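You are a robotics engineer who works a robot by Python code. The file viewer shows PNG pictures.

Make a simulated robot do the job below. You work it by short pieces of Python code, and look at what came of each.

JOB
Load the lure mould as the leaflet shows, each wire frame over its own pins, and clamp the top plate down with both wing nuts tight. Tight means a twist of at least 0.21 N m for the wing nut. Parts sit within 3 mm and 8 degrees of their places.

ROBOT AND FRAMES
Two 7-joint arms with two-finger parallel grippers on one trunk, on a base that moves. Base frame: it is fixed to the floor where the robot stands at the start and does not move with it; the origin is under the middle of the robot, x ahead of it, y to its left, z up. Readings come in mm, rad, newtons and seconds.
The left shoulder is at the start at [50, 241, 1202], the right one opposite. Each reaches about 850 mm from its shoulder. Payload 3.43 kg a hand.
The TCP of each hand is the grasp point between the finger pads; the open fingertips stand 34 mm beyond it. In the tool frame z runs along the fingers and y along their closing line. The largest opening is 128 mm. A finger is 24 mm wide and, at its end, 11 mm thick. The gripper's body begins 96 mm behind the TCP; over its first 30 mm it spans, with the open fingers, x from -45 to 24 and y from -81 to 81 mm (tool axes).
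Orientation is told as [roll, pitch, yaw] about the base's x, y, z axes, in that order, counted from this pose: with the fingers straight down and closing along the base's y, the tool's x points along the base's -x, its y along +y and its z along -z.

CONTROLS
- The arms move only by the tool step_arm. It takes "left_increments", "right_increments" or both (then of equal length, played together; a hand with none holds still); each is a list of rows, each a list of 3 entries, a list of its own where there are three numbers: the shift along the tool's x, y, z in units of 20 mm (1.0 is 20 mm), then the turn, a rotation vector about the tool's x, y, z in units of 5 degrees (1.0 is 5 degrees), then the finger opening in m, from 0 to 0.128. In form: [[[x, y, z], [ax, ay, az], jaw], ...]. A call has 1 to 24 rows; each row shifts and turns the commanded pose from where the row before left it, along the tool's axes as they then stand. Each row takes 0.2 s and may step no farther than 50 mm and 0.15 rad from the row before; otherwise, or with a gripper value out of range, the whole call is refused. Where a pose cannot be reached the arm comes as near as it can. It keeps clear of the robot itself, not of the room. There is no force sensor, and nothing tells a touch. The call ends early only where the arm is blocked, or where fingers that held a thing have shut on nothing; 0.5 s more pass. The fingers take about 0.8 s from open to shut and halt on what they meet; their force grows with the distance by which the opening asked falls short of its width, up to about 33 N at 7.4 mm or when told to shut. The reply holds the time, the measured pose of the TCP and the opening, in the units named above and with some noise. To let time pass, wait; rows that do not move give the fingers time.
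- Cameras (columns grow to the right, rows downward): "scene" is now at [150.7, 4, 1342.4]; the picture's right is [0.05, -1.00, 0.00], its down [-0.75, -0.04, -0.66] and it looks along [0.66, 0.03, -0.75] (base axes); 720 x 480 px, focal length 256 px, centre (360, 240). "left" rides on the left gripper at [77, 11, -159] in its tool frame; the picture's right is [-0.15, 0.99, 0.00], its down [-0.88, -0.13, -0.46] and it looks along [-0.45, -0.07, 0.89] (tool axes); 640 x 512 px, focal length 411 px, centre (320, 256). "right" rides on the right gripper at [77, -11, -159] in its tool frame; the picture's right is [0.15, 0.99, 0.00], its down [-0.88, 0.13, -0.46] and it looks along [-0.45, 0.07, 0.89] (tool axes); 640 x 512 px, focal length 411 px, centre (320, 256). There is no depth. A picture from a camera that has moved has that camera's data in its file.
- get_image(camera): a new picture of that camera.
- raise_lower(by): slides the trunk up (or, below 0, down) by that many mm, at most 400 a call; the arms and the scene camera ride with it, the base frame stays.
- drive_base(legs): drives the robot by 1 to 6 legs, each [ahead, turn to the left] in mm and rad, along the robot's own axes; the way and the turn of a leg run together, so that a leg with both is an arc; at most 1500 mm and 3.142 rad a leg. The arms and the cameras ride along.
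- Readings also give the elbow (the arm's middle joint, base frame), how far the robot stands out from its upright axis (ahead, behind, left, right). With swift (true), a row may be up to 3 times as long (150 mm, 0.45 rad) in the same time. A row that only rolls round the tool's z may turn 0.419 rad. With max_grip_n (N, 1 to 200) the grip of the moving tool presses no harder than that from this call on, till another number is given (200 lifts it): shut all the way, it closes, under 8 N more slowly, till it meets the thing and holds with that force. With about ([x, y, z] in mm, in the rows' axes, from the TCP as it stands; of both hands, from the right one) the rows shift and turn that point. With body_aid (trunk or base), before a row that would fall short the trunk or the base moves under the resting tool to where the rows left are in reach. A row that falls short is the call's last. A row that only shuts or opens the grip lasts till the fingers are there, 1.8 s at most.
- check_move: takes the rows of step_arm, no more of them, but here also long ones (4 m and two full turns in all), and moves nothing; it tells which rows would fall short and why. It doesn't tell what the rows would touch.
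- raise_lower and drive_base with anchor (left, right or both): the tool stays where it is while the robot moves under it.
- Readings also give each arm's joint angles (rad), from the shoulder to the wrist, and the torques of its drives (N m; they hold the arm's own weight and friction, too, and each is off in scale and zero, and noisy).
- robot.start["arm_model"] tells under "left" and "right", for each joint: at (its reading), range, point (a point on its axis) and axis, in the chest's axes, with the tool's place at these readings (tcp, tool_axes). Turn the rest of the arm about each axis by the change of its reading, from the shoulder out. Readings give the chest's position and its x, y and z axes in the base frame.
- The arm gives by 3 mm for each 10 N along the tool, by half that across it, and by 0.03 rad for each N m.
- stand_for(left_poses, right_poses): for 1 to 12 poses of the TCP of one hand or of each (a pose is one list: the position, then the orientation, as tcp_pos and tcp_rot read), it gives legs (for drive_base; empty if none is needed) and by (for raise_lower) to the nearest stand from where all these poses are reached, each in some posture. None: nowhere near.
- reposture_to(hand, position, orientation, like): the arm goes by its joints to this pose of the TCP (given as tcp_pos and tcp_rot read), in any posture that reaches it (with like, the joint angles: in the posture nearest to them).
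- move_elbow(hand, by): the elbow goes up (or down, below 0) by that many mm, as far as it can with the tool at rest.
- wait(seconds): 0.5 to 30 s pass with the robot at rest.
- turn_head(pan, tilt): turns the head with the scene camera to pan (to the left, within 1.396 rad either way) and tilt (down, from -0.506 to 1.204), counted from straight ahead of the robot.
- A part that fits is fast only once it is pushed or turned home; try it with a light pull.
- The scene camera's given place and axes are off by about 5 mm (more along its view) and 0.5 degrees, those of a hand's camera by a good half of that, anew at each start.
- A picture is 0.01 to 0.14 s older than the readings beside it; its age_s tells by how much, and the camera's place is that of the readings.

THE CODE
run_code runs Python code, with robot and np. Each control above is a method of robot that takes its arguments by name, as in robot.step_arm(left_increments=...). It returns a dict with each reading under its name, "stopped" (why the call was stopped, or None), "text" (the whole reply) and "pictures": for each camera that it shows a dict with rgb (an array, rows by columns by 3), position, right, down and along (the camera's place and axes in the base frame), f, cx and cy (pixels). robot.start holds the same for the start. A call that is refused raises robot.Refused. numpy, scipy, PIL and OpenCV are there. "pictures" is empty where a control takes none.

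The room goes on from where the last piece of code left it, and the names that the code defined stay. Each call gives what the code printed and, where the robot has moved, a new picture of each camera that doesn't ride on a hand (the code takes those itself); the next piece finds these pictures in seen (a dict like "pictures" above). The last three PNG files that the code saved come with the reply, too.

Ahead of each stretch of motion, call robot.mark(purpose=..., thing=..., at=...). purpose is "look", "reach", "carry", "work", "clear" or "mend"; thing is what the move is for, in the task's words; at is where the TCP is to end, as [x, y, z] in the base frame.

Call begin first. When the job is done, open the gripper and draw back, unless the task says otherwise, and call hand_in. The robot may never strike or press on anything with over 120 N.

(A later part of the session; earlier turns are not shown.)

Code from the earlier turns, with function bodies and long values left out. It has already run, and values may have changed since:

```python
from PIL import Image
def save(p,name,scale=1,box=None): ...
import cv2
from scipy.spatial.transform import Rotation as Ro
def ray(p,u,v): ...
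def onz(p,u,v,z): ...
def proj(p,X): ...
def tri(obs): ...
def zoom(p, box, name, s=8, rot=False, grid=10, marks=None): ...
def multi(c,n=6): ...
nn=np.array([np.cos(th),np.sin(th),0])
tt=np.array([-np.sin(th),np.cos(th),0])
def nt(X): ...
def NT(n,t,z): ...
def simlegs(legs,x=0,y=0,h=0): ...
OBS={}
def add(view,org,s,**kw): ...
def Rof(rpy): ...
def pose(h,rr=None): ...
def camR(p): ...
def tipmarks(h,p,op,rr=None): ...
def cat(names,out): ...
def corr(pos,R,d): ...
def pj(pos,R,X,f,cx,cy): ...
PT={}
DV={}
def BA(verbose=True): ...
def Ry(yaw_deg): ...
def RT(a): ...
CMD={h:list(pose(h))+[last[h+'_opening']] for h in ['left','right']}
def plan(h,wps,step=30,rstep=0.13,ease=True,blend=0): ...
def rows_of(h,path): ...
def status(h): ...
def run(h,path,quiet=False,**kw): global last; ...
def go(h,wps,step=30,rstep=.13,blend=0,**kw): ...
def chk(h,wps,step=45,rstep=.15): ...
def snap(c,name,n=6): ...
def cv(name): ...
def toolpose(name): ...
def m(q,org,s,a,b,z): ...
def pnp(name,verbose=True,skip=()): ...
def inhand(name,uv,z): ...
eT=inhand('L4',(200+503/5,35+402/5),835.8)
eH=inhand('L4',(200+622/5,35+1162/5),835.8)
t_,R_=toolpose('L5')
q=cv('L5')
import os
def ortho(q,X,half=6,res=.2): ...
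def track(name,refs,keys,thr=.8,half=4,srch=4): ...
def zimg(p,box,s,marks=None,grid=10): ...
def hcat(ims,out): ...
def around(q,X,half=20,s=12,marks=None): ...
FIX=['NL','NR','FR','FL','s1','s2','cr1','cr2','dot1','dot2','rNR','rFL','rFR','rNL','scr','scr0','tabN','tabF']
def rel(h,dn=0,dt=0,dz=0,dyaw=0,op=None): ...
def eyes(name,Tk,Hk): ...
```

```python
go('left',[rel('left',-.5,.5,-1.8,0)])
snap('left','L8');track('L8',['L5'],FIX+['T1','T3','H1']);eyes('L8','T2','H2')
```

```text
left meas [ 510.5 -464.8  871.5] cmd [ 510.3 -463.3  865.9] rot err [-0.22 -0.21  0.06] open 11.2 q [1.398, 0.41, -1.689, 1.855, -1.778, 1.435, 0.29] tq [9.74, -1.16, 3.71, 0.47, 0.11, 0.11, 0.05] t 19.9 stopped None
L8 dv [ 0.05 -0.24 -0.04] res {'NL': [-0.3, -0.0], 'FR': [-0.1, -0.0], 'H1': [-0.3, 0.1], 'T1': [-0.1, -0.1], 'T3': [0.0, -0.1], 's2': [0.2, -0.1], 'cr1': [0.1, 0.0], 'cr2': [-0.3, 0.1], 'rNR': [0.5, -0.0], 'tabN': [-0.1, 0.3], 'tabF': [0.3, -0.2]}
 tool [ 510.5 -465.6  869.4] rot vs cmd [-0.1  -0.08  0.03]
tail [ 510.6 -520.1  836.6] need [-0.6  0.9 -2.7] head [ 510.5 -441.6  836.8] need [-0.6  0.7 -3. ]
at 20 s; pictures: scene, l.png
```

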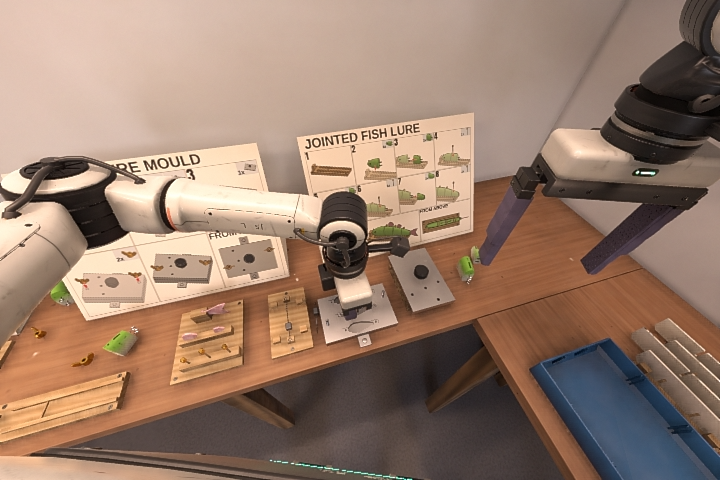

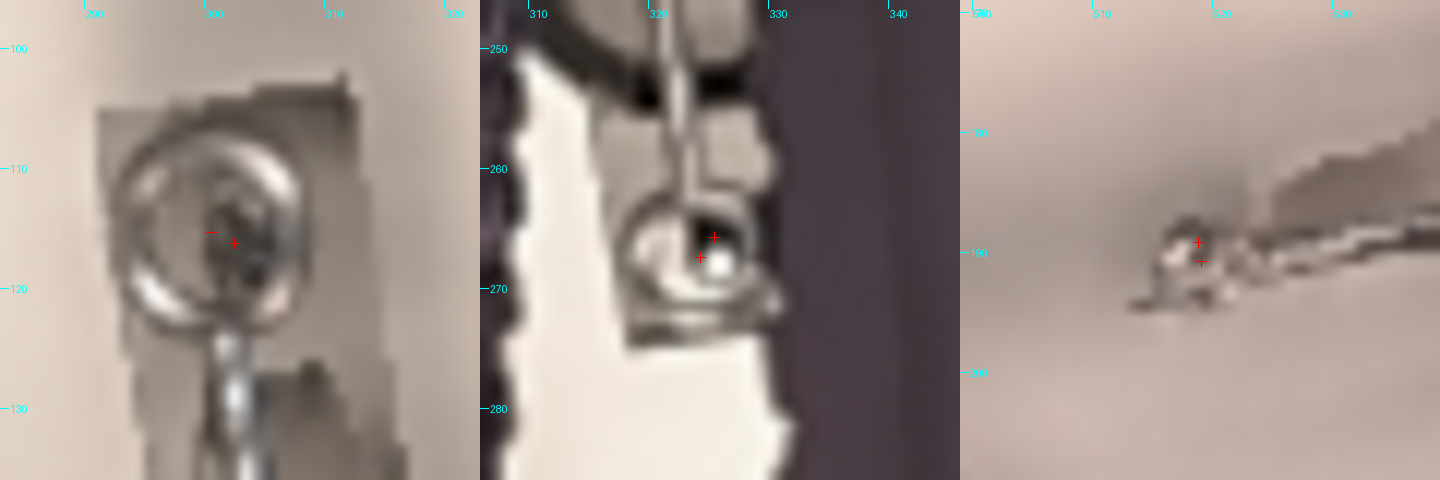

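```python
robot.mark(purpose="clear",thing="middle wire frame",at=(CMD['left'][0]+[0,0,25]).tolist())
p_,R_,_=rel('left',0,0,2.6)
path=[(p_,R_,0),(p_,R_,20),(p_+[0,0,8],R_,22),(p_+[0,0,22],R_,24)]
run('left',path)
snap('left','L9');track('L9',['L5'],FIX+['T1','T3','H1'])
def seat(name,Tk,Hk):
    q=cv(name);pr=multi('right');qr=dict(cv('R2'),rgb=pr['rgb'])
    hcat([around(q,PT[Tk],s=10,marks=[PT[Tk]]),around(q,PT[Hk],s=10,marks=[PT[Hk]]),around(qr,PT[Tk],s=10,marks=[PT[Tk]]),around(qr,PT[Hk],s=10,marks=[PT[Hk]])],'l.png')
seat('L9','T2','H2')
```

```text
left meas [ 509.6 -464.7  890.8] cmd [ 510.3 -463.3  890.5] rot err [-0.22 -0.21  0.06] open 24.1 q [1.433, 0.417, -1.66, 1.88, -1.738, 1.47, 0.298] tq [12.99, -2.11, 6.15, -0.05, -0.02, 0.06, 0.0] t 21.4 stopped None
L9 dv [-0.2   1.23 -1.23] res {'NL': [-0.5, 0.2], 'FR': [-0.3, -0.2], 'T1': [0.2, -0.1], 'T3': [0.0, -0.0], 's2': [0.1, -0.2], 'cr1': [-0.0, 0.2], 'cr2': [-0.3, 0.3], 'tabN': [0.1, 0.0], 'tabF': [0.6, -0.0]}
 tool [ 509.8 -465.4  890.5] rot vs cmd [-0.15 -0.04 -0.02]
at 21 s; pictures: scene, l.png
```

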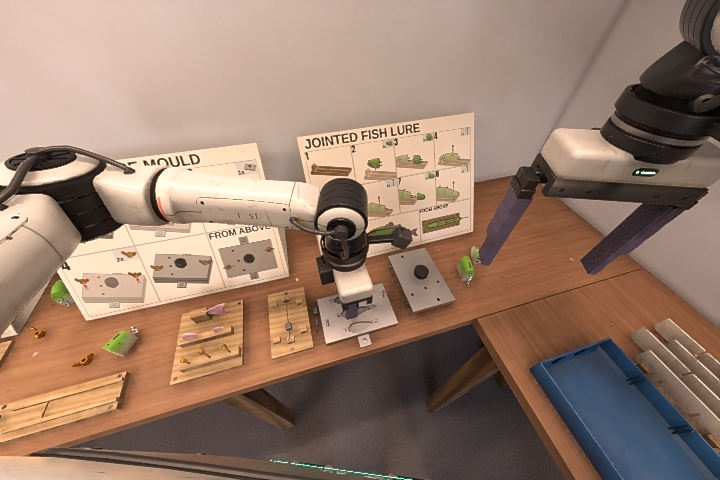

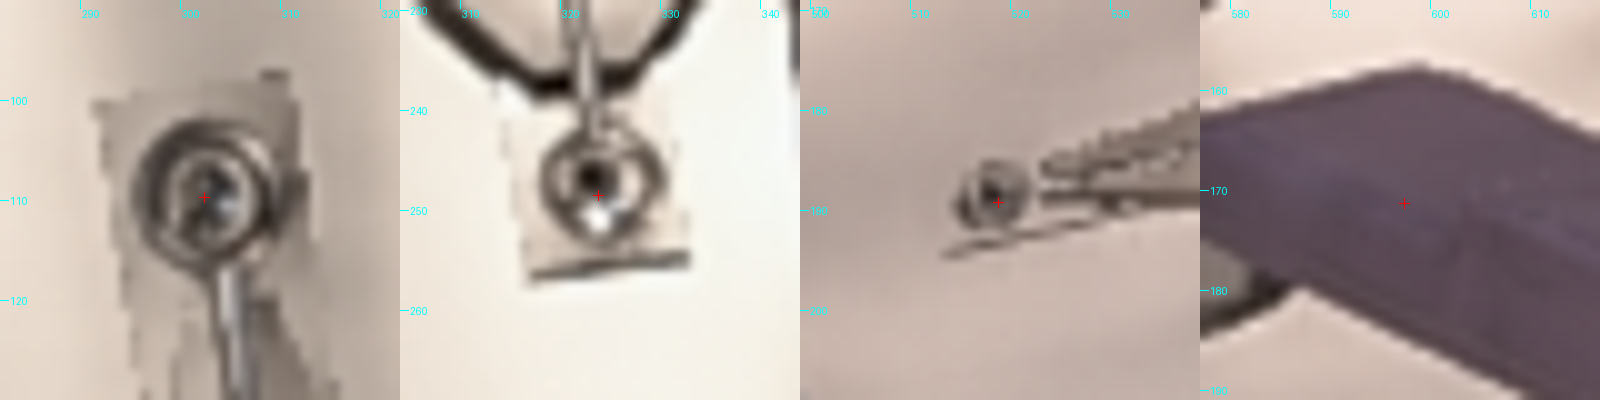

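```python
print(nt(PT['Bw']),nt(PT['Bh']),nt(PT['Bt']))
tgt=NT(514.2,-338.6,883)
robot.mark(purpose="reach",thing="long wire frame",at=NT(514.2,-338.6,870).tolist())
go('left',[(NT(511,-455,918),RT(97),24),(NT(513,-400,925),RT(135),24),(NT(514.2,-342,905),RT(176),24),(tgt,RT(180),22)],step=20,rstep=.145,blend=1.0)
snap('left','L10');track('L10',['L3','L2','L5'],FIX+['bC1','bC2','Bh','Bt'])
q=cv('L10');zoom(q,(200,0,640,400),'l.png',3,grid=20,marks=[proj(q,X) for X in PT.values()])
```

```text
[ 514.5 -339.   840.7] [ 486.9 -339.2  835.8] [ 579.5 -339.2  835. ]
left meas [ 513.5 -339.4  883.3] cmd [ 514.2 -338.6  883. ] rot err [-0.19 -0.14  0.19] open 20.9 q [1.34, 0.846, -1.62, 2.201, -1.827, 1.478, 1.761] tq [10.57, -1.23, 5.46, 0.74, -0.07, 0.09, -0.05] t 24.8 stopped None
L10 dv [-0.92  0.22 -0.54] res {'NL': [0.5, 0.1], 'FL': [0.8, -0.0], 'cr1': [-0.6, -0.4], 'cr2': [-0.0, -0.2], 'dot2': [1.0, 0.6], 'rFL': [0.5, -0.7], 'rFR': [0.8, -0.8], 'bC2': [-3.5, 0.3], 'tabF': [0.6, 1.4]}
 tool [ 515.2 -338.6  883.1] rot vs cmd [-0.33 -0.34  0.09]
at 25 s; pictures: scene, l.png
```

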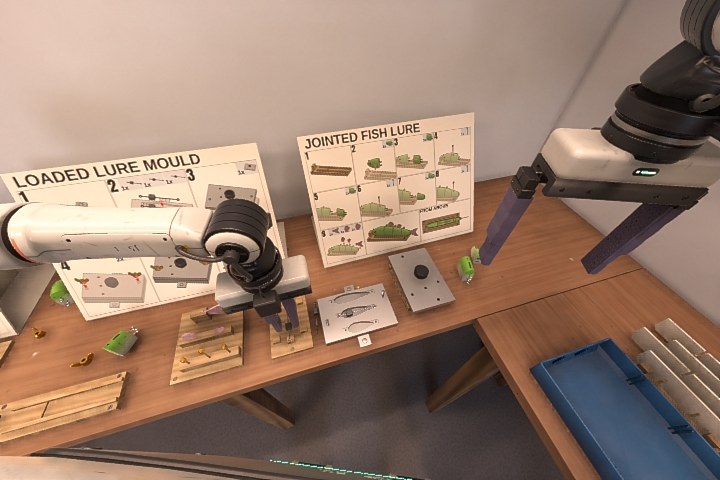

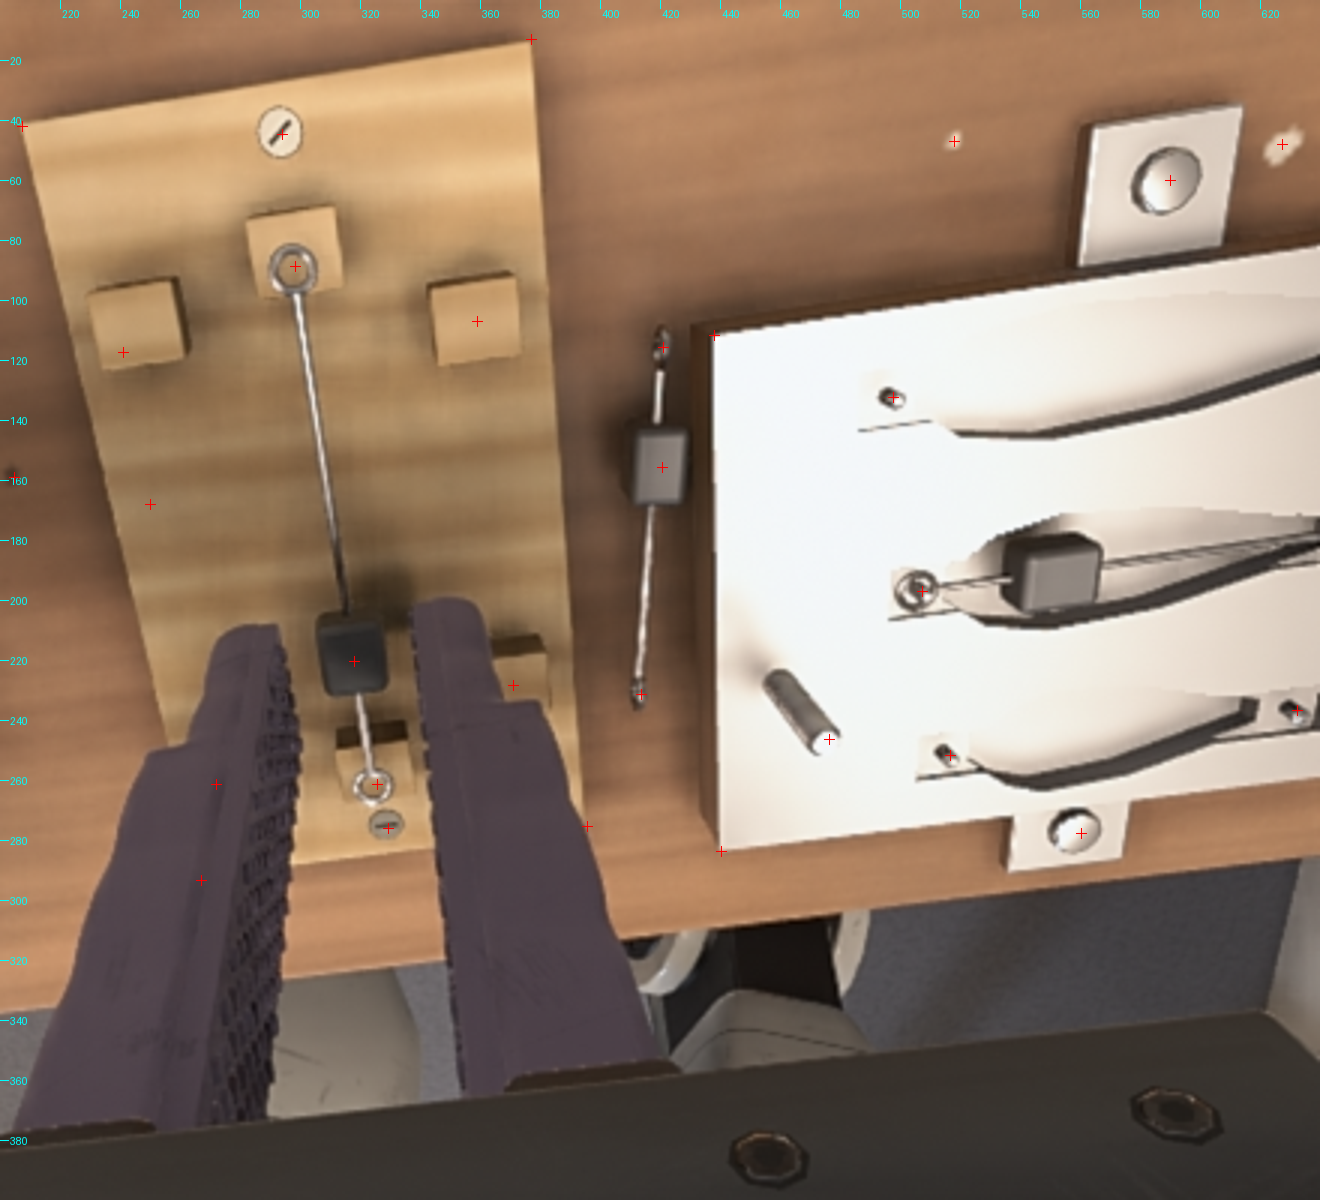

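```python
add('L10',(200,0),3,rFL=(22,124),rFR=(532,40),scr=(280,132),Bt=(293,268),Bh=(372,786),scr0=(385,824),FL=(714,335),NL=(721,850),tabF=(1168,181),tabN=(1076,832),s1=(827,742),H3=(892,398),H1=(947,755),T1=(1295,712),Cw=(661,468),Ch=(661,347),Ct=(639,692),bC2=(477,323),Bw=(352,659))
BA(False)
t_,R_=toolpose('L10');print(nt(t_),[(k,nt(PT[k])) for k in ['Bw','Bh','Bt','H3','T3']])
d=nt(PT['Bw']-t_)
go('left',[rel('left',d[0],d[1],-13.2,0,18)],step=14)
go('left',[(None,None,0)],max_grip_n=16)
snap('left','L11');track('L11',['L10'],FIX+['H3','H1'])
q=cv('L11');zoom(q,(260,60,360,300),'l.png',6)
```

```text
[ 514.9 -339.3  883. ] [('Bw', array([ 514.5, -339.1,  840.4])), ('Bh', array([ 486.7, -339.1,  836.3])), ('Bt', array([ 579.2, -339.2,  835.4])), ('H3', array([ 545. , -434.2,  833.6])), ('T3', array([ 544.8, -526.4,  833.7]))]
left meas [ 514.2 -339.1  872.5] cmd [ 513.8 -338.4  869.8] rot err [-0.19 -0.14  0.19] open 18.1 q [1.339, 0.84, -1.66, 2.187, -1.852, 1.445, 1.761] tq [9.55, -0.62, 5.16, 1.0, -0.21, -0.3, -0.04] t 25.4 stopped None
left meas [ 513.3 -339.   870.7] cmd [ 513.8 -338.4  869.8] rot err [-0.23 -0.03  0.19] open 11.5 q [1.337, 0.84, -1.662, 2.187, -1.854, 1.443, 1.761] tq [10.55, -0.67, 5.54, 1.0, -0.06, 0.04, -0.03] t 25.9 stopped None
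L11 dv [-0.82 -0.55  0.06] res {'NL': [-0.6, 0.2], 'FL': [-0.4, 0.0], 'H1': [0.1, 0.0], 'H3': [0.1, -0.0], 's1': [-0.2, -0.3], 'cr2': [-0.0, 0.1], 'dot2': [0.3, 0.0], 'rFL': [-0.2, 0.0], 'scr': [0.2, 0.2], 'tabN': [0.1, -0.1], 'tabF': [0.6, -0.1]}
 tool [ 514.9 -339.3  870.1] rot vs cmd [-0.38 -0.22  0.22]
at 26 s; pictures: scene, l.png
```

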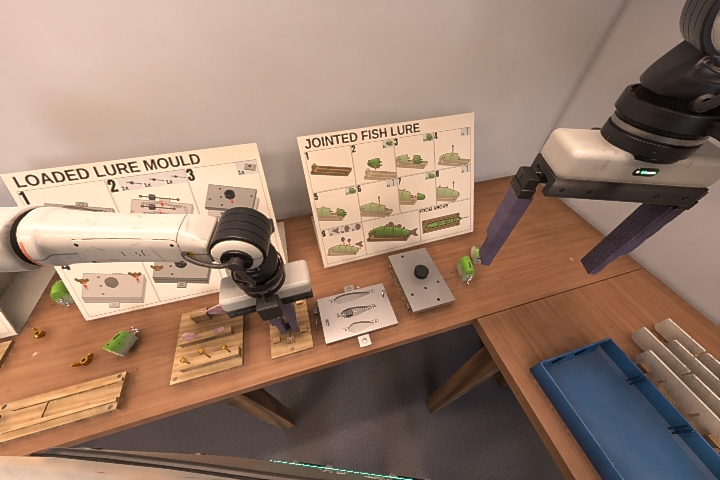

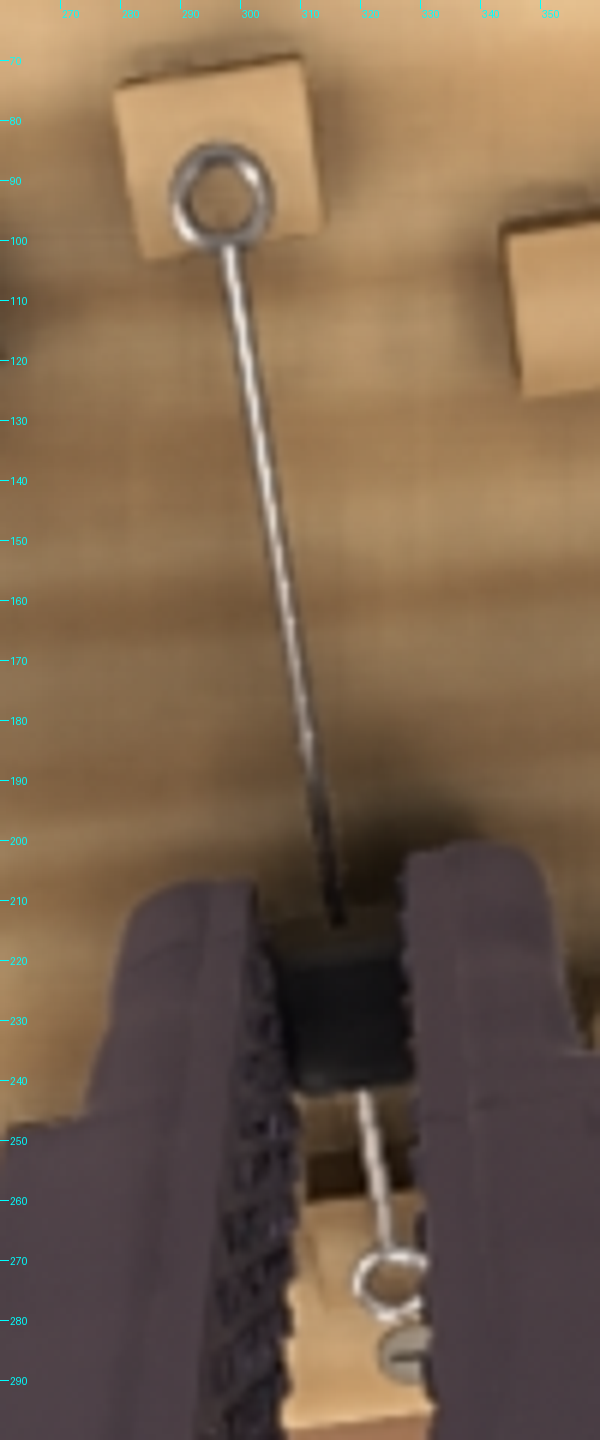

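```python
eT=inhand('L11',(260+220/6,60+196/6),835.8);eH=inhand('L11',(260+394/6,60+1284/6),835.8)
print(eT,eH,np.linalg.norm(eT-eH))
Rg=RT(90.2)
tgt=(PT['T3']+PT['H3'])/2-Rg@(eT+eH)/2+NT(.5,1.6,0);tgt[2]=874
robot.mark(purpose="carry",thing="long wire frame",at=(tgt-[0,0,5]).tolist())
go('left',[(NT(514,-340,915),RT(180),None),(NT(532,-405,925),RT(130),None),(tgt+[0,0,35],Rg,None),(tgt,Rg,None)],step=18,rstep=.145,blend=1.0)
snap('left','L12');track('L12',['L5'],FIX+['T1','H1']);eyes('L12','T3','H3')
```

```text
[63.93889856  0.07025527 34.3892751 ] [-29.26768528  -0.19978769  34.28927809] 93.20702866964571
left meas [ 547.1 -461.2  875.2] cmd [ 545.3 -461.4  874. ] rot err [-0.33  0.05 -0.03] open 11.3 q [1.408, 0.442, -1.663, 1.768, -1.745, 1.436, 0.164] tq [13.18, -1.09, 6.17, 0.54, -0.15, -0.1, 0.05] t 29.8 stopped None
L12 dv [ 0.15 -0.13  0.46] res {'NL': [-0.3, -0.2], 'FR': [-0.1, 0.0], 'H1': [0.0, 0.1], 'T1': [-0.2, 0.1], 'cr1': [-0.2, -0.1], 'cr2': [-0.2, -0.0], 'rNR': [0.6, -0.2], 'tabN': [0.0, 0.3], 'tabF': [0.4, 0.0]}
 tool [ 546.8 -463.2  874.5] rot vs cmd [-0.38  0.07  0.13]
tail [ 546.9 -527.3  840.4] need [-2.1  1.  -6.7] head [ 546.7 -434.1  840. ] need [-1.7 -0.1 -6.4]
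at 30 s; pictures: scene, l.png
```

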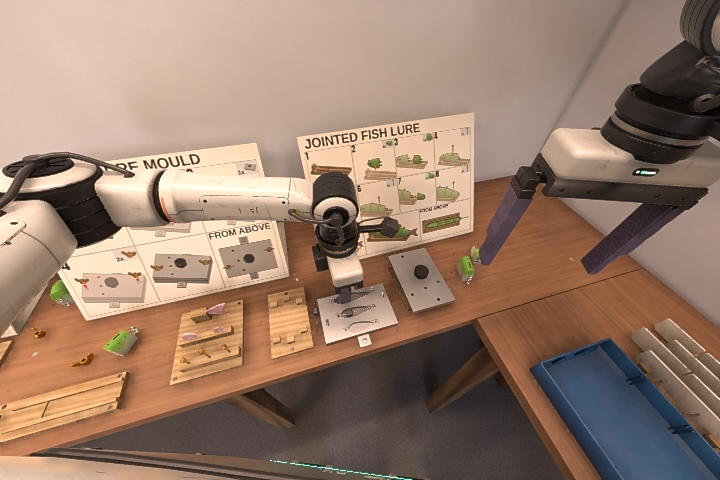

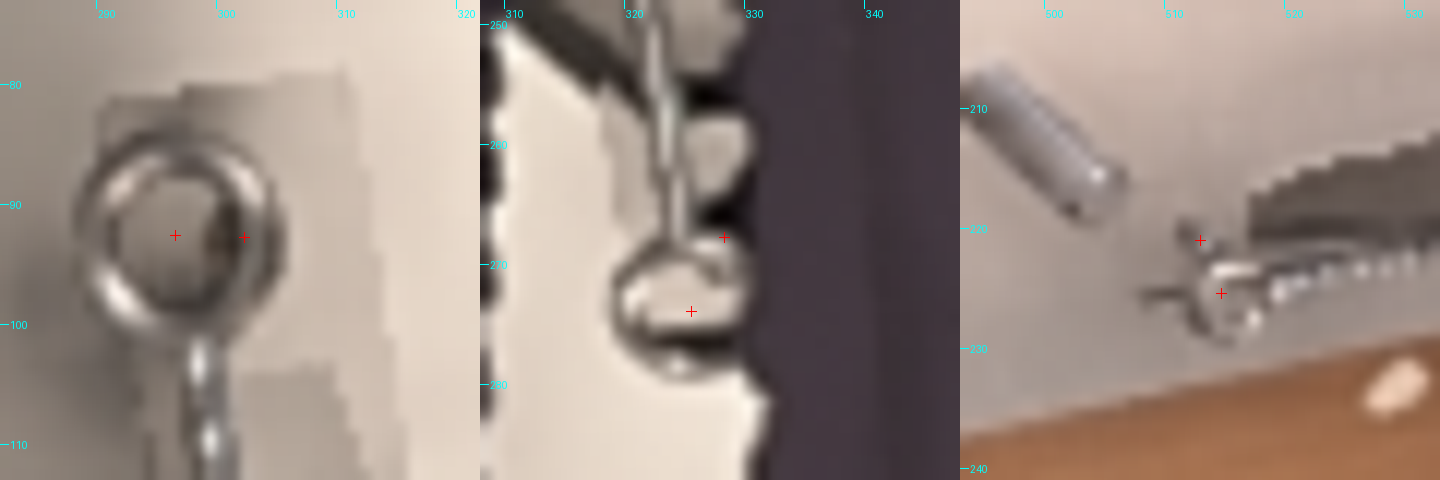

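```python
eT=inhand('L11',(260+220/6,60+196/6),837);eH=inhand('L11',(260+394/6,60+1284/6),837)
go('left',[rel('left',-1.9,.5,-3.2,-.2)])
snap('left','L13');track('L13',['L5'],FIX+['T1','H1']);eyes('L13','T3','H3')
```

```text
left meas [ 543.6 -459.8  871.6] cmd [ 543.4 -460.9  870.8] rot err [-0.33  0.05  0.17] open 11.3 q [1.401, 0.442, -1.667, 1.773, -1.754, 1.431, 0.171] tq [13.15, -1.21, 6.16, 0.5, -0.09, -0.06, 0.04] t 30.3 stopped None
L13 dv [-0.24  0.13 -0.08] res {'NL': [-0.1, -0.2], 'FR': [-0.0, -0.0], 'H1': [0.0, -0.1], 'T1': [-0.1, 0.2], 'cr1': [-0.1, -0.1], 'cr2': [-0.1, 0.0], 'rNR': [0.6, -0.1], 'tabN': [-0.0, 0.3]}
 tool [ 544.8 -462.6  871.3] rot vs cmd [-0.36  0.04  0.32]
tail [ 544.9 -526.9  838.5] need [-0.2  0.5 -4.8] head [ 544.7 -434.2  838. ] need [ 0.3 -0.  -4.4]
at 30 s; pictures: scene, l.png
```

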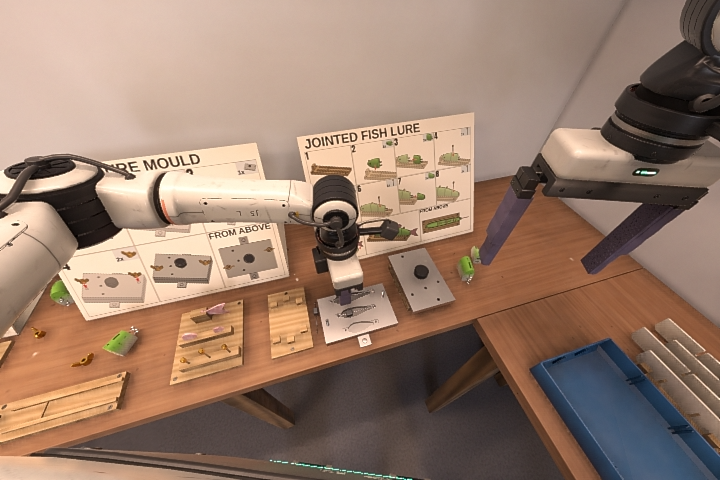

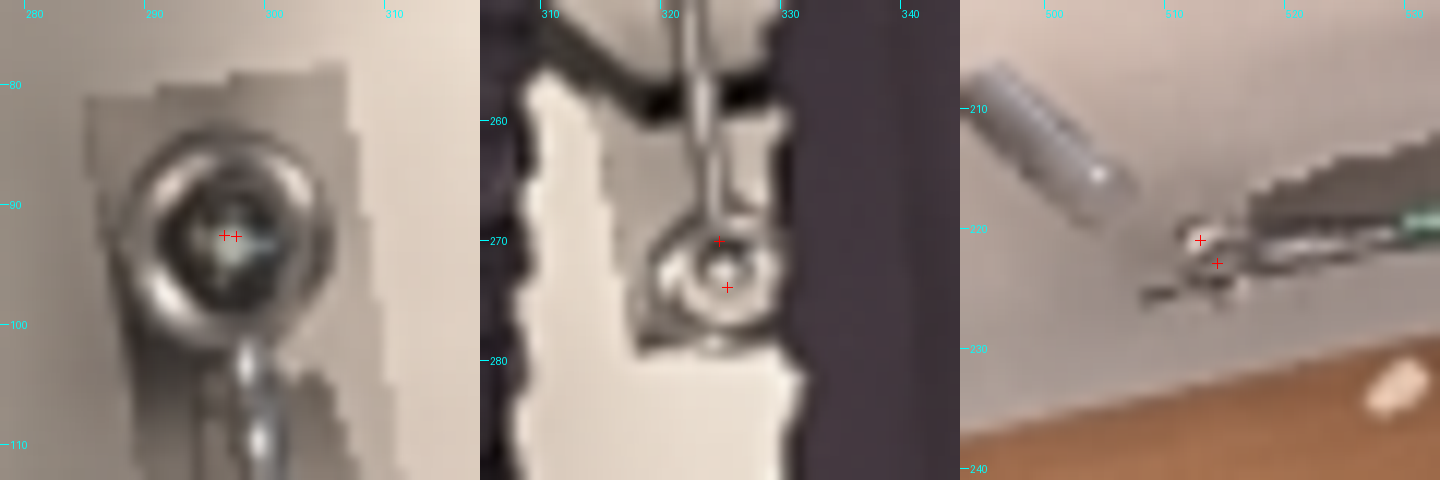

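```python
go('left',[rel('left',0,.2,-3.8,0)])
snap('left','L14');track('L14',['L5'],FIX+['T1','H1']);eyes('L14','T3','H3')
```

```text
left meas [ 545.2 -461.3  868.6] cmd [ 543.4 -460.7  867. ] rot err [-0.29 -0.05  0.17] open 11.3 q [1.398, 0.442, -1.67, 1.772, -1.758, 1.428, 0.171] tq [12.59, -1.59, 5.39, 0.3, -0.12, -0.15, -0.01] t 30.9 stopped None
L14 dv [0.04 0.15 0.6 ] res {'NL': [-0.2, -0.1], 'FR': [0.0, 0.1], 'H1': [-0.1, -0.1], 'T1': [-0.1, 0.0], 'cr1': [-0.0, -0.1], 'cr2': [-0.1, -0.1], 'rNR': [0.6, -0.1], 'tabN': [0.0, 0.3]}
 tool [ 544.9 -462.3  869.1] rot vs cmd [-0.38 -0.06  0.38]
tail [ 545.1 -526.6  836.4] need [-0.3  0.2 -2.7] head [ 544.8 -434.   835.9] need [ 0.2 -0.3 -2.2]
at 31 s; pictures: scene, l.png
```

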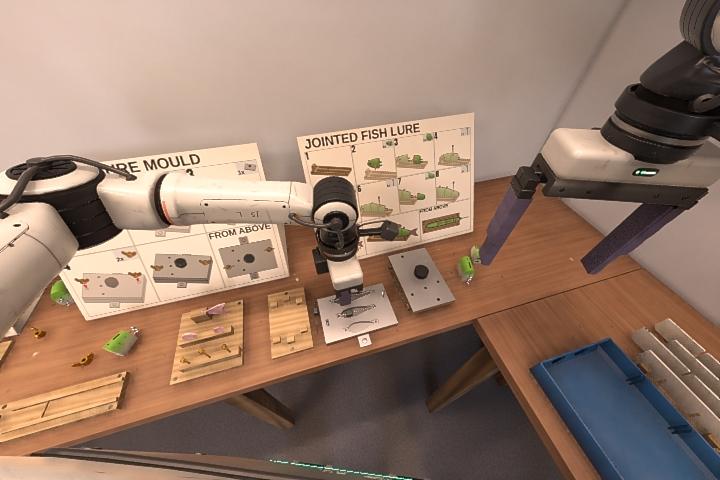

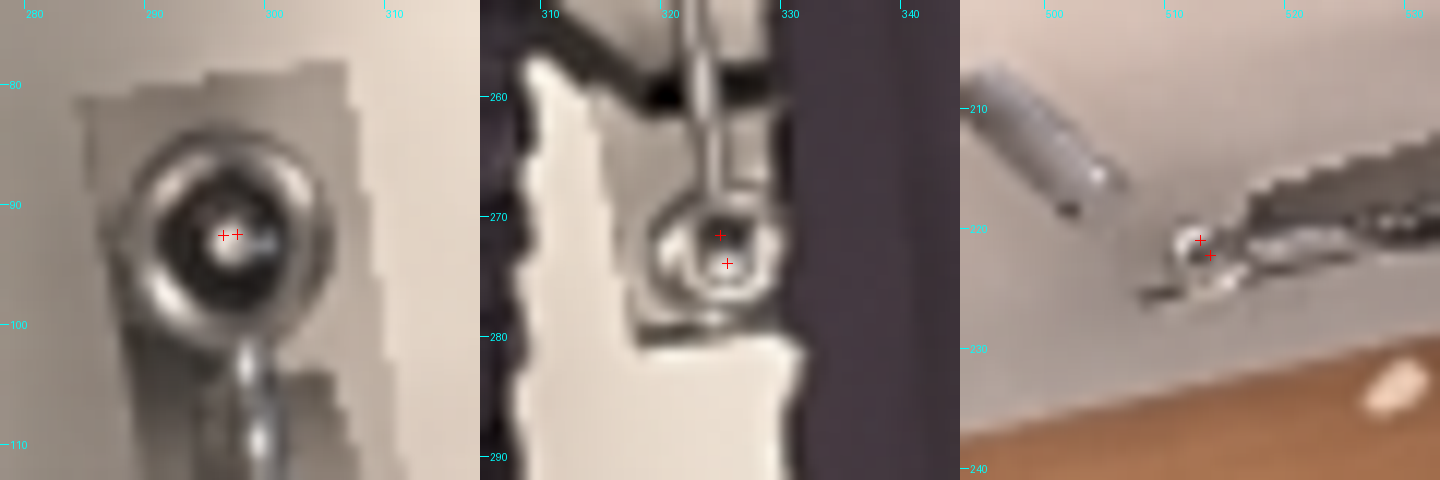

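```python
for k in ['Cw','Ch','Ct','bC1','bC2','rNR','rFR','rNL','rFL','NL','FL','dot1','dot2']: print(k,nt(PT[k]),end='; ')
w=PT['Ch']-PT['Ct'];w[2]=0;w/=np.linalg.norm(w);aC=np.degrees(np.arctan2(w@tt,w@nn));print(aC)
wl=np.cross([0,0,1],w)
Rc=RT(90+aC)
gC=PT['Cw']-1.0*w+8.5*wl
tgt=gC+NT(-.3,1.3,0);tgt[2]=836.5+35.5
robot.mark(purpose="clear",thing="long wire frame",at=(CMD['left'][0]+[0,0,25]).tolist())
p_,R_,_=rel('left',0,0,1.5)
run('left',[(p_,R_,18),(p_,R_,18),(p_+[0,0,8],R_,18),(p_+[0,0,22],R_,18)])
snap('left','L15');track('L15',['L5'],FIX+['T1','H1']);seat('L15','T3','H3')
```

```text
Cw [ 537.6 -396.8  828.9]; Ch [ 556.8 -398.8  823.4]; Ct [ 492.7 -392.4  823.2]; bC1 [ 502.9 -367.   834.6]; bC2 [ 566.8 -366.9  834.9]; rNR [ 465.3 -379.9  824.5]; rFR [ 605.1 -380.2  824.8]; rNL [ 465.1 -299.7  825.7]; rFL [ 605.1 -299.9  825. ]; NL [ 460.6 -404.9  833.3]; FL [ 559.3 -404.9  833.5]; dot1 [ 451.3 -552.8  817.5]; dot2 [ 550.1 -281.3  817.6]; -5.738952388868594
left meas [ 542.9 -461.   892.4] cmd [ 543.4 -460.7  890.5] rot err [-0.05 -0.02  0.05] open 18.4 q [1.433, 0.443, -1.646, 1.794, -1.723, 1.47, 0.178] tq [13.29, -1.63, 6.36, -0.12, 0.04, 0.06, -0.01] t 32.1 stopped None
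L15 dv [ 0.05 -0.46  0.33] res {'NL': [-0.1, -0.1], 'FR': [0.1, 0.1], 'H1': [-0.0, -0.1], 'T1': [-0.1, -0.0], 'cr1': [-0.0, -0.1], 'cr2': [-0.2, -0.0], 'rNR': [0.6, -0.0], 'tabN': [-0.1, 0.2]}
 tool [ 543.2 -462.1  890.7] rot vs cmd [-0.13 -0.05  0.05]
at 32 s; pictures: scene, l.png
```

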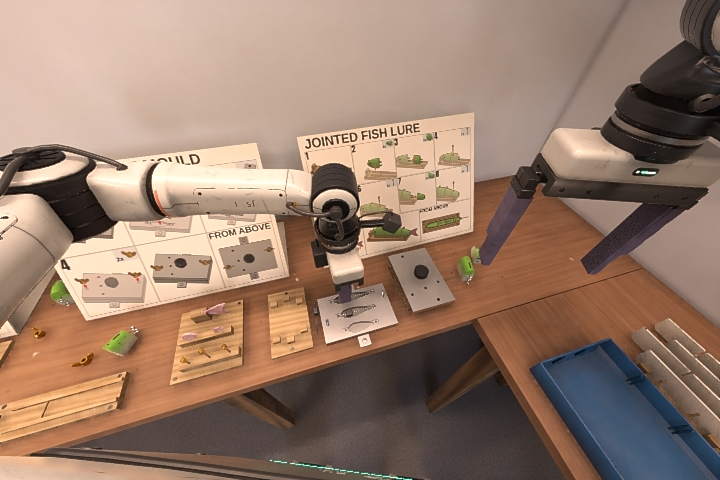

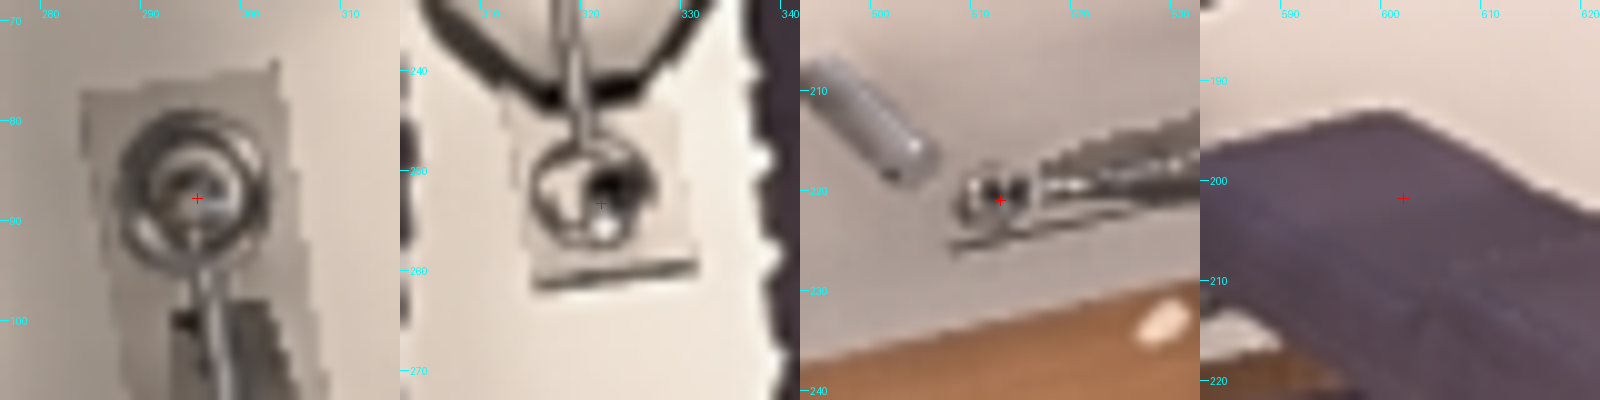

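```python
robot.mark(purpose="reach",thing="short wire frame",at=(tgt-[0,0,10]).tolist())
go('left',[(tgt+[0,0,18],Rc,18),(tgt,Rc,18)],step=16,blend=.8)
snap('left','L16');track('L16',['L5','L10'],FIX+['T1','H1'])
q=cv('L16');t_,R_=toolpose('L16')
zoom(q,(230,140,450,300),'l.png',7,marks=[proj(q,PT[k]) for k in ['Cw','Ch','Ct','FL','NL']]+[proj(q,t_+R_@[x,y,35]) for x in(-12,12) for y in(-20,-9,9,20)])
print(R_.T@(PT['Cw']-t_),R_.T@(PT['Ch']-t_),R_.T@(PT['Ct']-t_),R_.T@(PT['FL']-t_))
```

```text
left meas [ 536.3 -388.7  873.2] cmd [ 537.1 -386.9  872. ] rot err [0.17 0.05 0.01] open 18.4 q [1.398, 0.672, -1.688, 2.004, -1.789, 1.429, 0.072] tq [11.35, -1.02, 5.56, 0.79, -0.12, -0.09, 0.04] t 33.8 stopped None
L16 dv [ 0.16 -0.5  -0.22] res {'NL': [-0.4, -0.1], 'FL': [0.1, 0.6], 'cr2': [-0.1, 0.1], 'dot2': [-0.1, 0.2], 'rNR': [0.6, -0.2], 'rFR': [-0.0, -0.6]}
 tool [ 536.8 -388.6  871.5] rot vs cmd [0.08 0.11 0.11]
[ 8.12197631 -1.65287253 42.53164935] [  8.23281495 -20.98431342  48.06724787] [ 8.11039277 43.41067819 48.29836733] [ 14.08575993 -24.05765114  37.92923645]
at 34 s; pictures: scene, l.png
```

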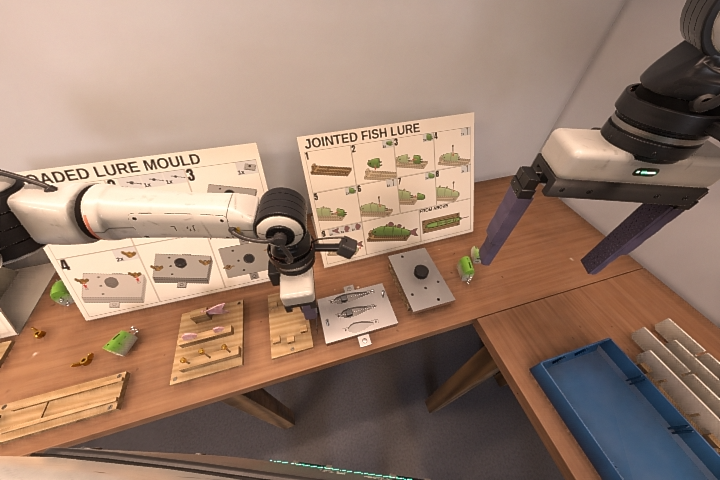

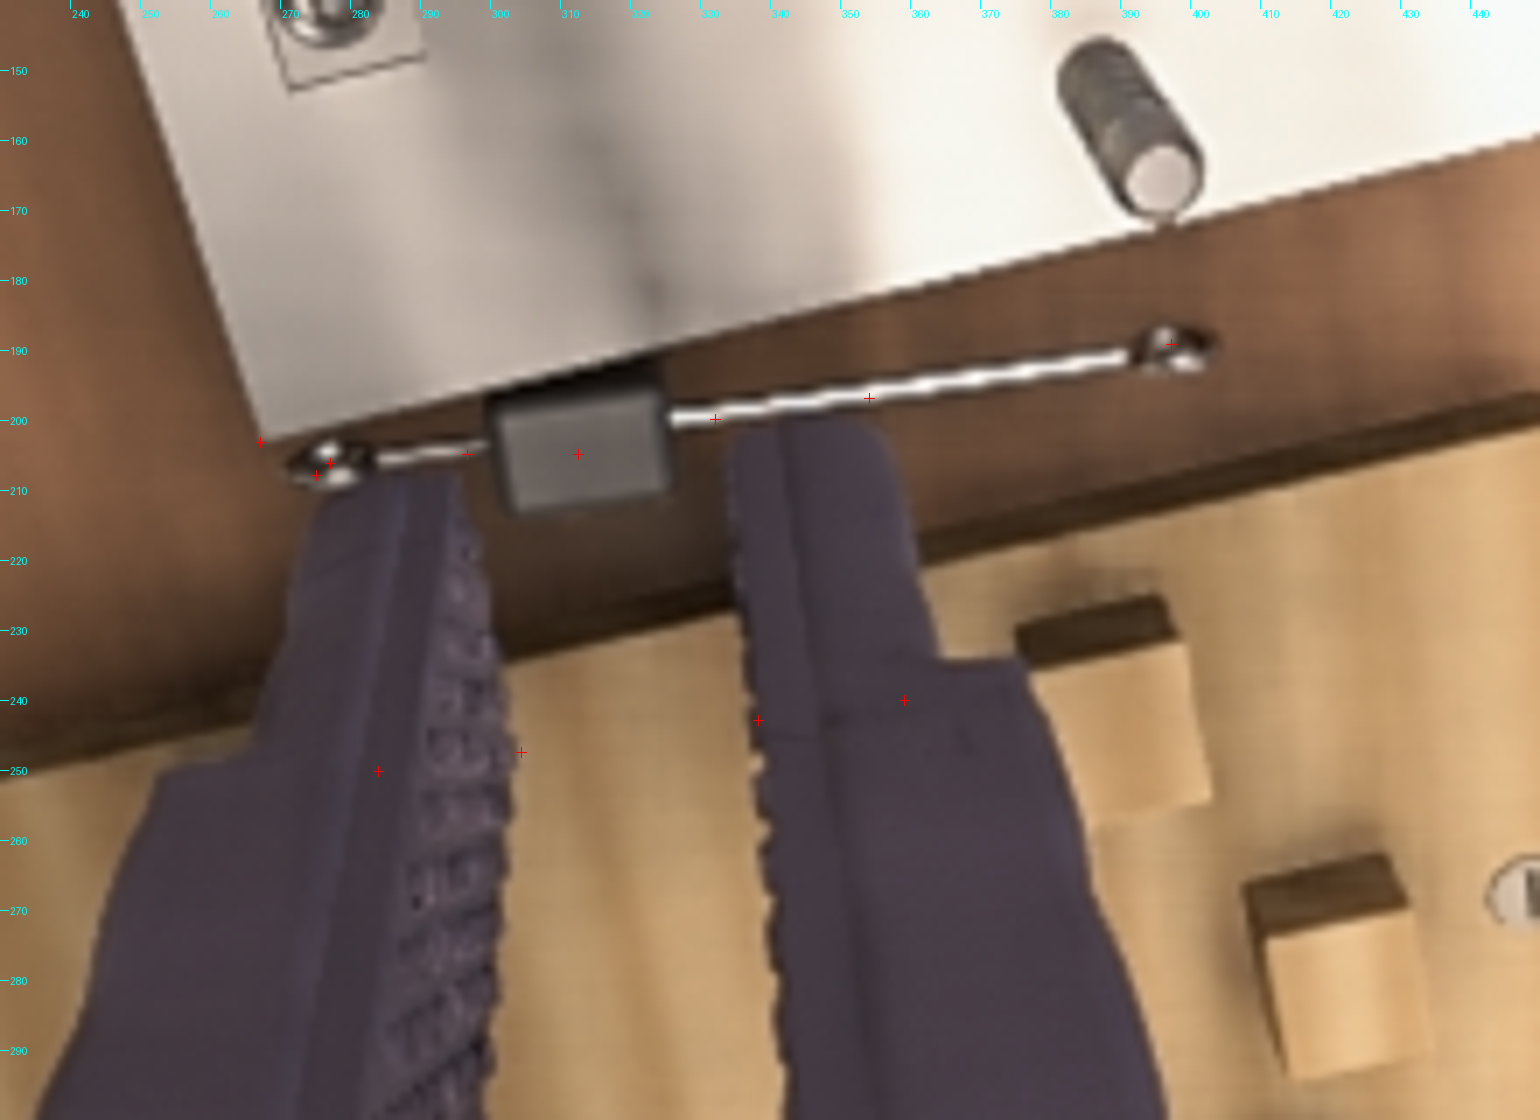

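```python
go('left',[rel('left',.5,.2,-9.6)],step=5)
snap('left','L17');
add('L16',(230,140),7,s1=(1164,179),FL=(262,441),bC1=(1120,733))
pnp('L16')
track('L17',['L16'],FIX+['bC1'])
def showC(name):
    q=cv(name);t_,R_=toolpose(name)
    zoom(q,(230,140,450,300),'l.png',7,marks=[proj(q,PT[k]) for k in ['Cw','Ch','Ct','FL','NL']]+[proj(q,t_+R_@[x,y,35]) for x in(12,) for y in(-20,-9,9,20)])
    print(R_.T@(PT['Cw']-t_),R_.T@(PT['Ch']-t_),R_.T@(PT['Ct']-t_),R_.T@(PT['FL']-t_))
showC('L17')
```

```text
left meas [ 537.1 -387.3  863.5] cmd [ 537.6 -386.7  862.4] rot err [ 0.07 -0.04  0.12] open 18.4 q [1.381, 0.668, -1.696, 1.99, -1.808, 1.414, 0.066] tq [10.88, -1.58, 5.22, 1.03, -0.02, -0.14, 0.04] t 34.8 stopped None
L16 dv [-0.36 -0.7  -0.18] res {'NL': [-0.1, -0.0], 'FL': [0.0, 0.3], 's1': [-0.7, -0.3], 'cr2': [0.1, 0.1], 'dot2': [0.0, 0.2], 'rNR': [0.8, -0.2], 'rFR': [0.1, -0.5], 'bC1': [-0.2, 0.4]}
 tool [ 537.  -388.7  871.4] rot vs cmd [0.1  0.21 0.14]
L17 dv [-0.16  0.16 -0.1 ] res {'NL': [-0.1, -0.2], 'FL': [0.0, 0.5], 's1': [-0.5, -0.1], 'cr2': [0.1, -0.1], 'rNR': [0.8, -0.3], 'rFR': [0.2, -0.7], 'bC1': [-0.3, 0.9]}
 tool [ 538.  -389.   862.1] rot vs cmd [0.07 0.2  0.21]
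[ 7.90867611 -0.46023491 33.12268575] [  8.05715566 -19.79968368  38.62670037] [ 7.81625368 44.59169438 38.96447582] [ 13.91190616 -22.84669375  28.48097899]
at 35 s; pictures: scene, l.png
```

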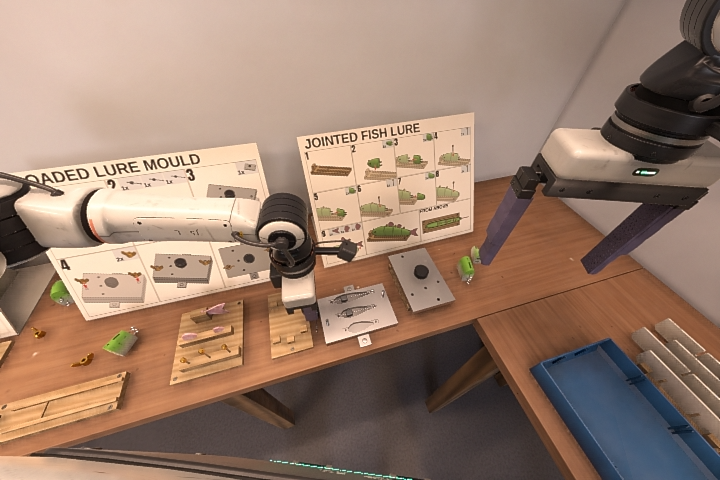

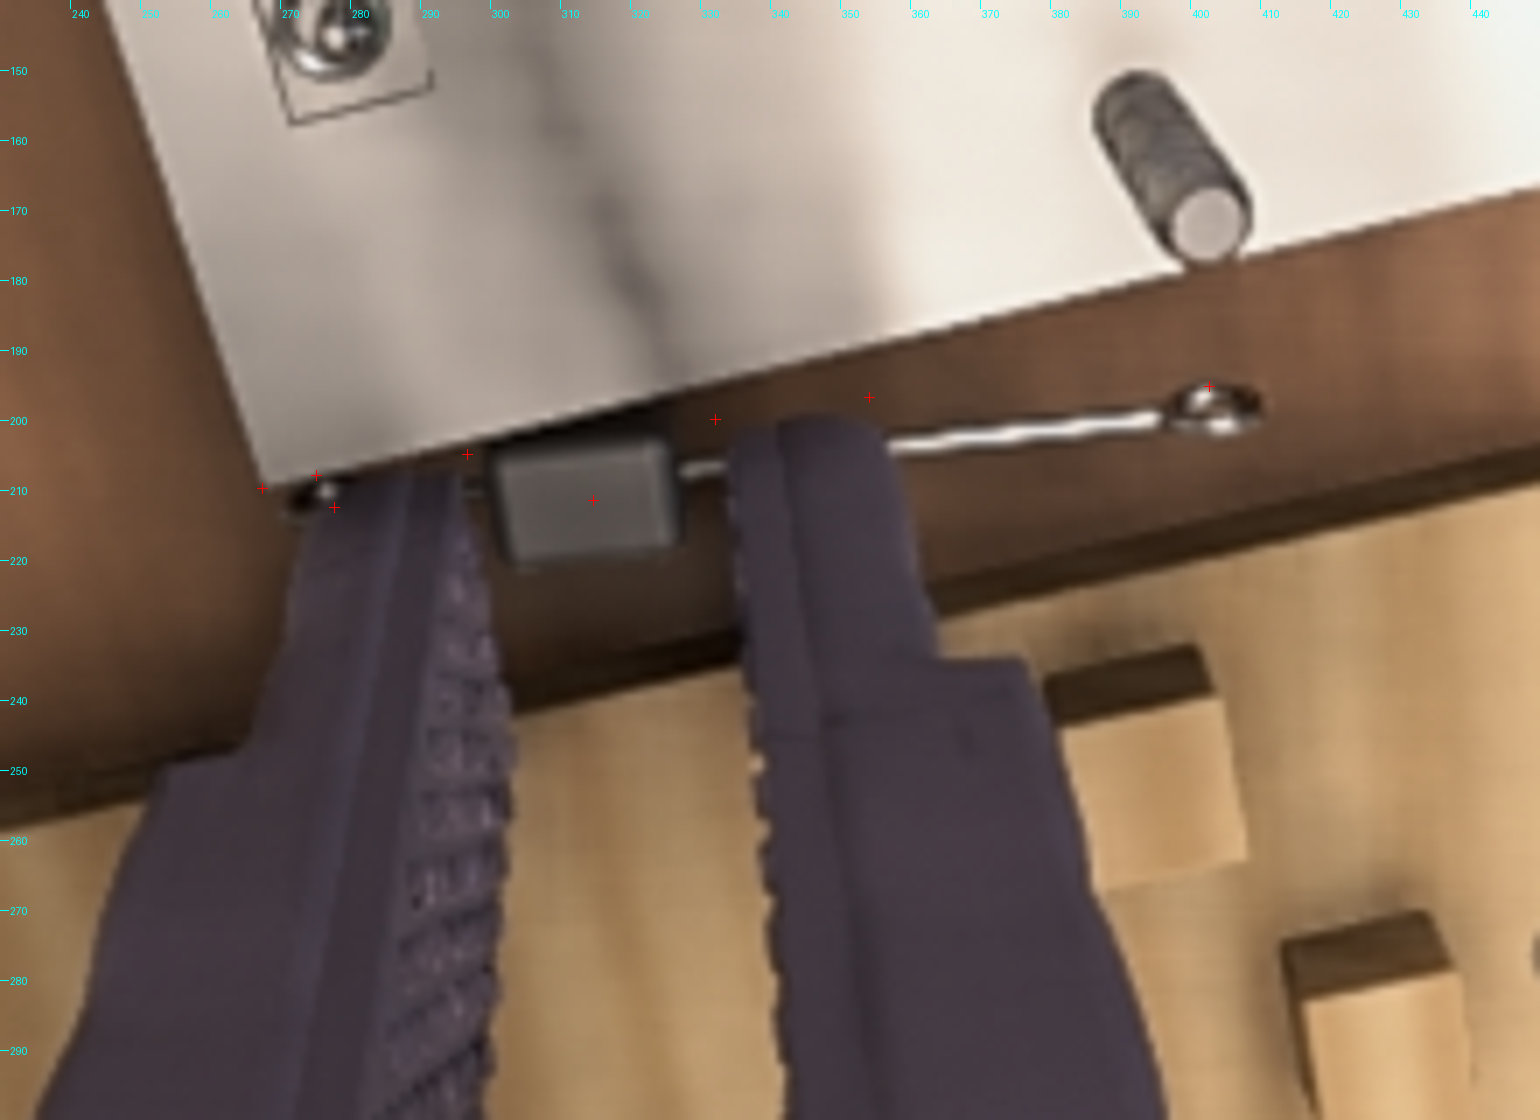

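```python
go('left',[(None,None,0)],max_grip_n=12)
snap('left','L18');track('L18',['L16'],FIX+['bC1']);showC('L18')
```

```text
left meas [ 537.  -387.4  863.6] cmd [ 537.6 -386.7  862.4] rot err [ 0.07 -0.04  0.12] open 13.4 q [1.381, 0.668, -1.696, 1.991, -1.81, 1.414, 0.068] tq [11.73, -1.02, 5.76, 0.73, -0.04, 0.0, 0.01] t 36.1 stopped None
L18 dv [-0.25  0.1   0.04] res {'NL': [-0.1, -0.2], 'FL': [-0.0, 0.4], 's1': [-0.5, 0.0], 'cr2': [0.1, -0.0], 'rNR': [0.9, -0.3], 'rFR': [0.2, -0.5], 'bC1': [-0.5, 0.7]}
 tool [ 537.8 -389.1  862.1] rot vs cmd [0.05 0.12 0.21]
[ 7.78448046 -0.53086822 33.14180995] [  7.9283592  -19.86375791  38.67106183] [ 7.69046843 44.52881255 38.92490799] [ 13.78921591 -22.92316341  28.53346548]
at 36 s; pictures: scene, l.png
```

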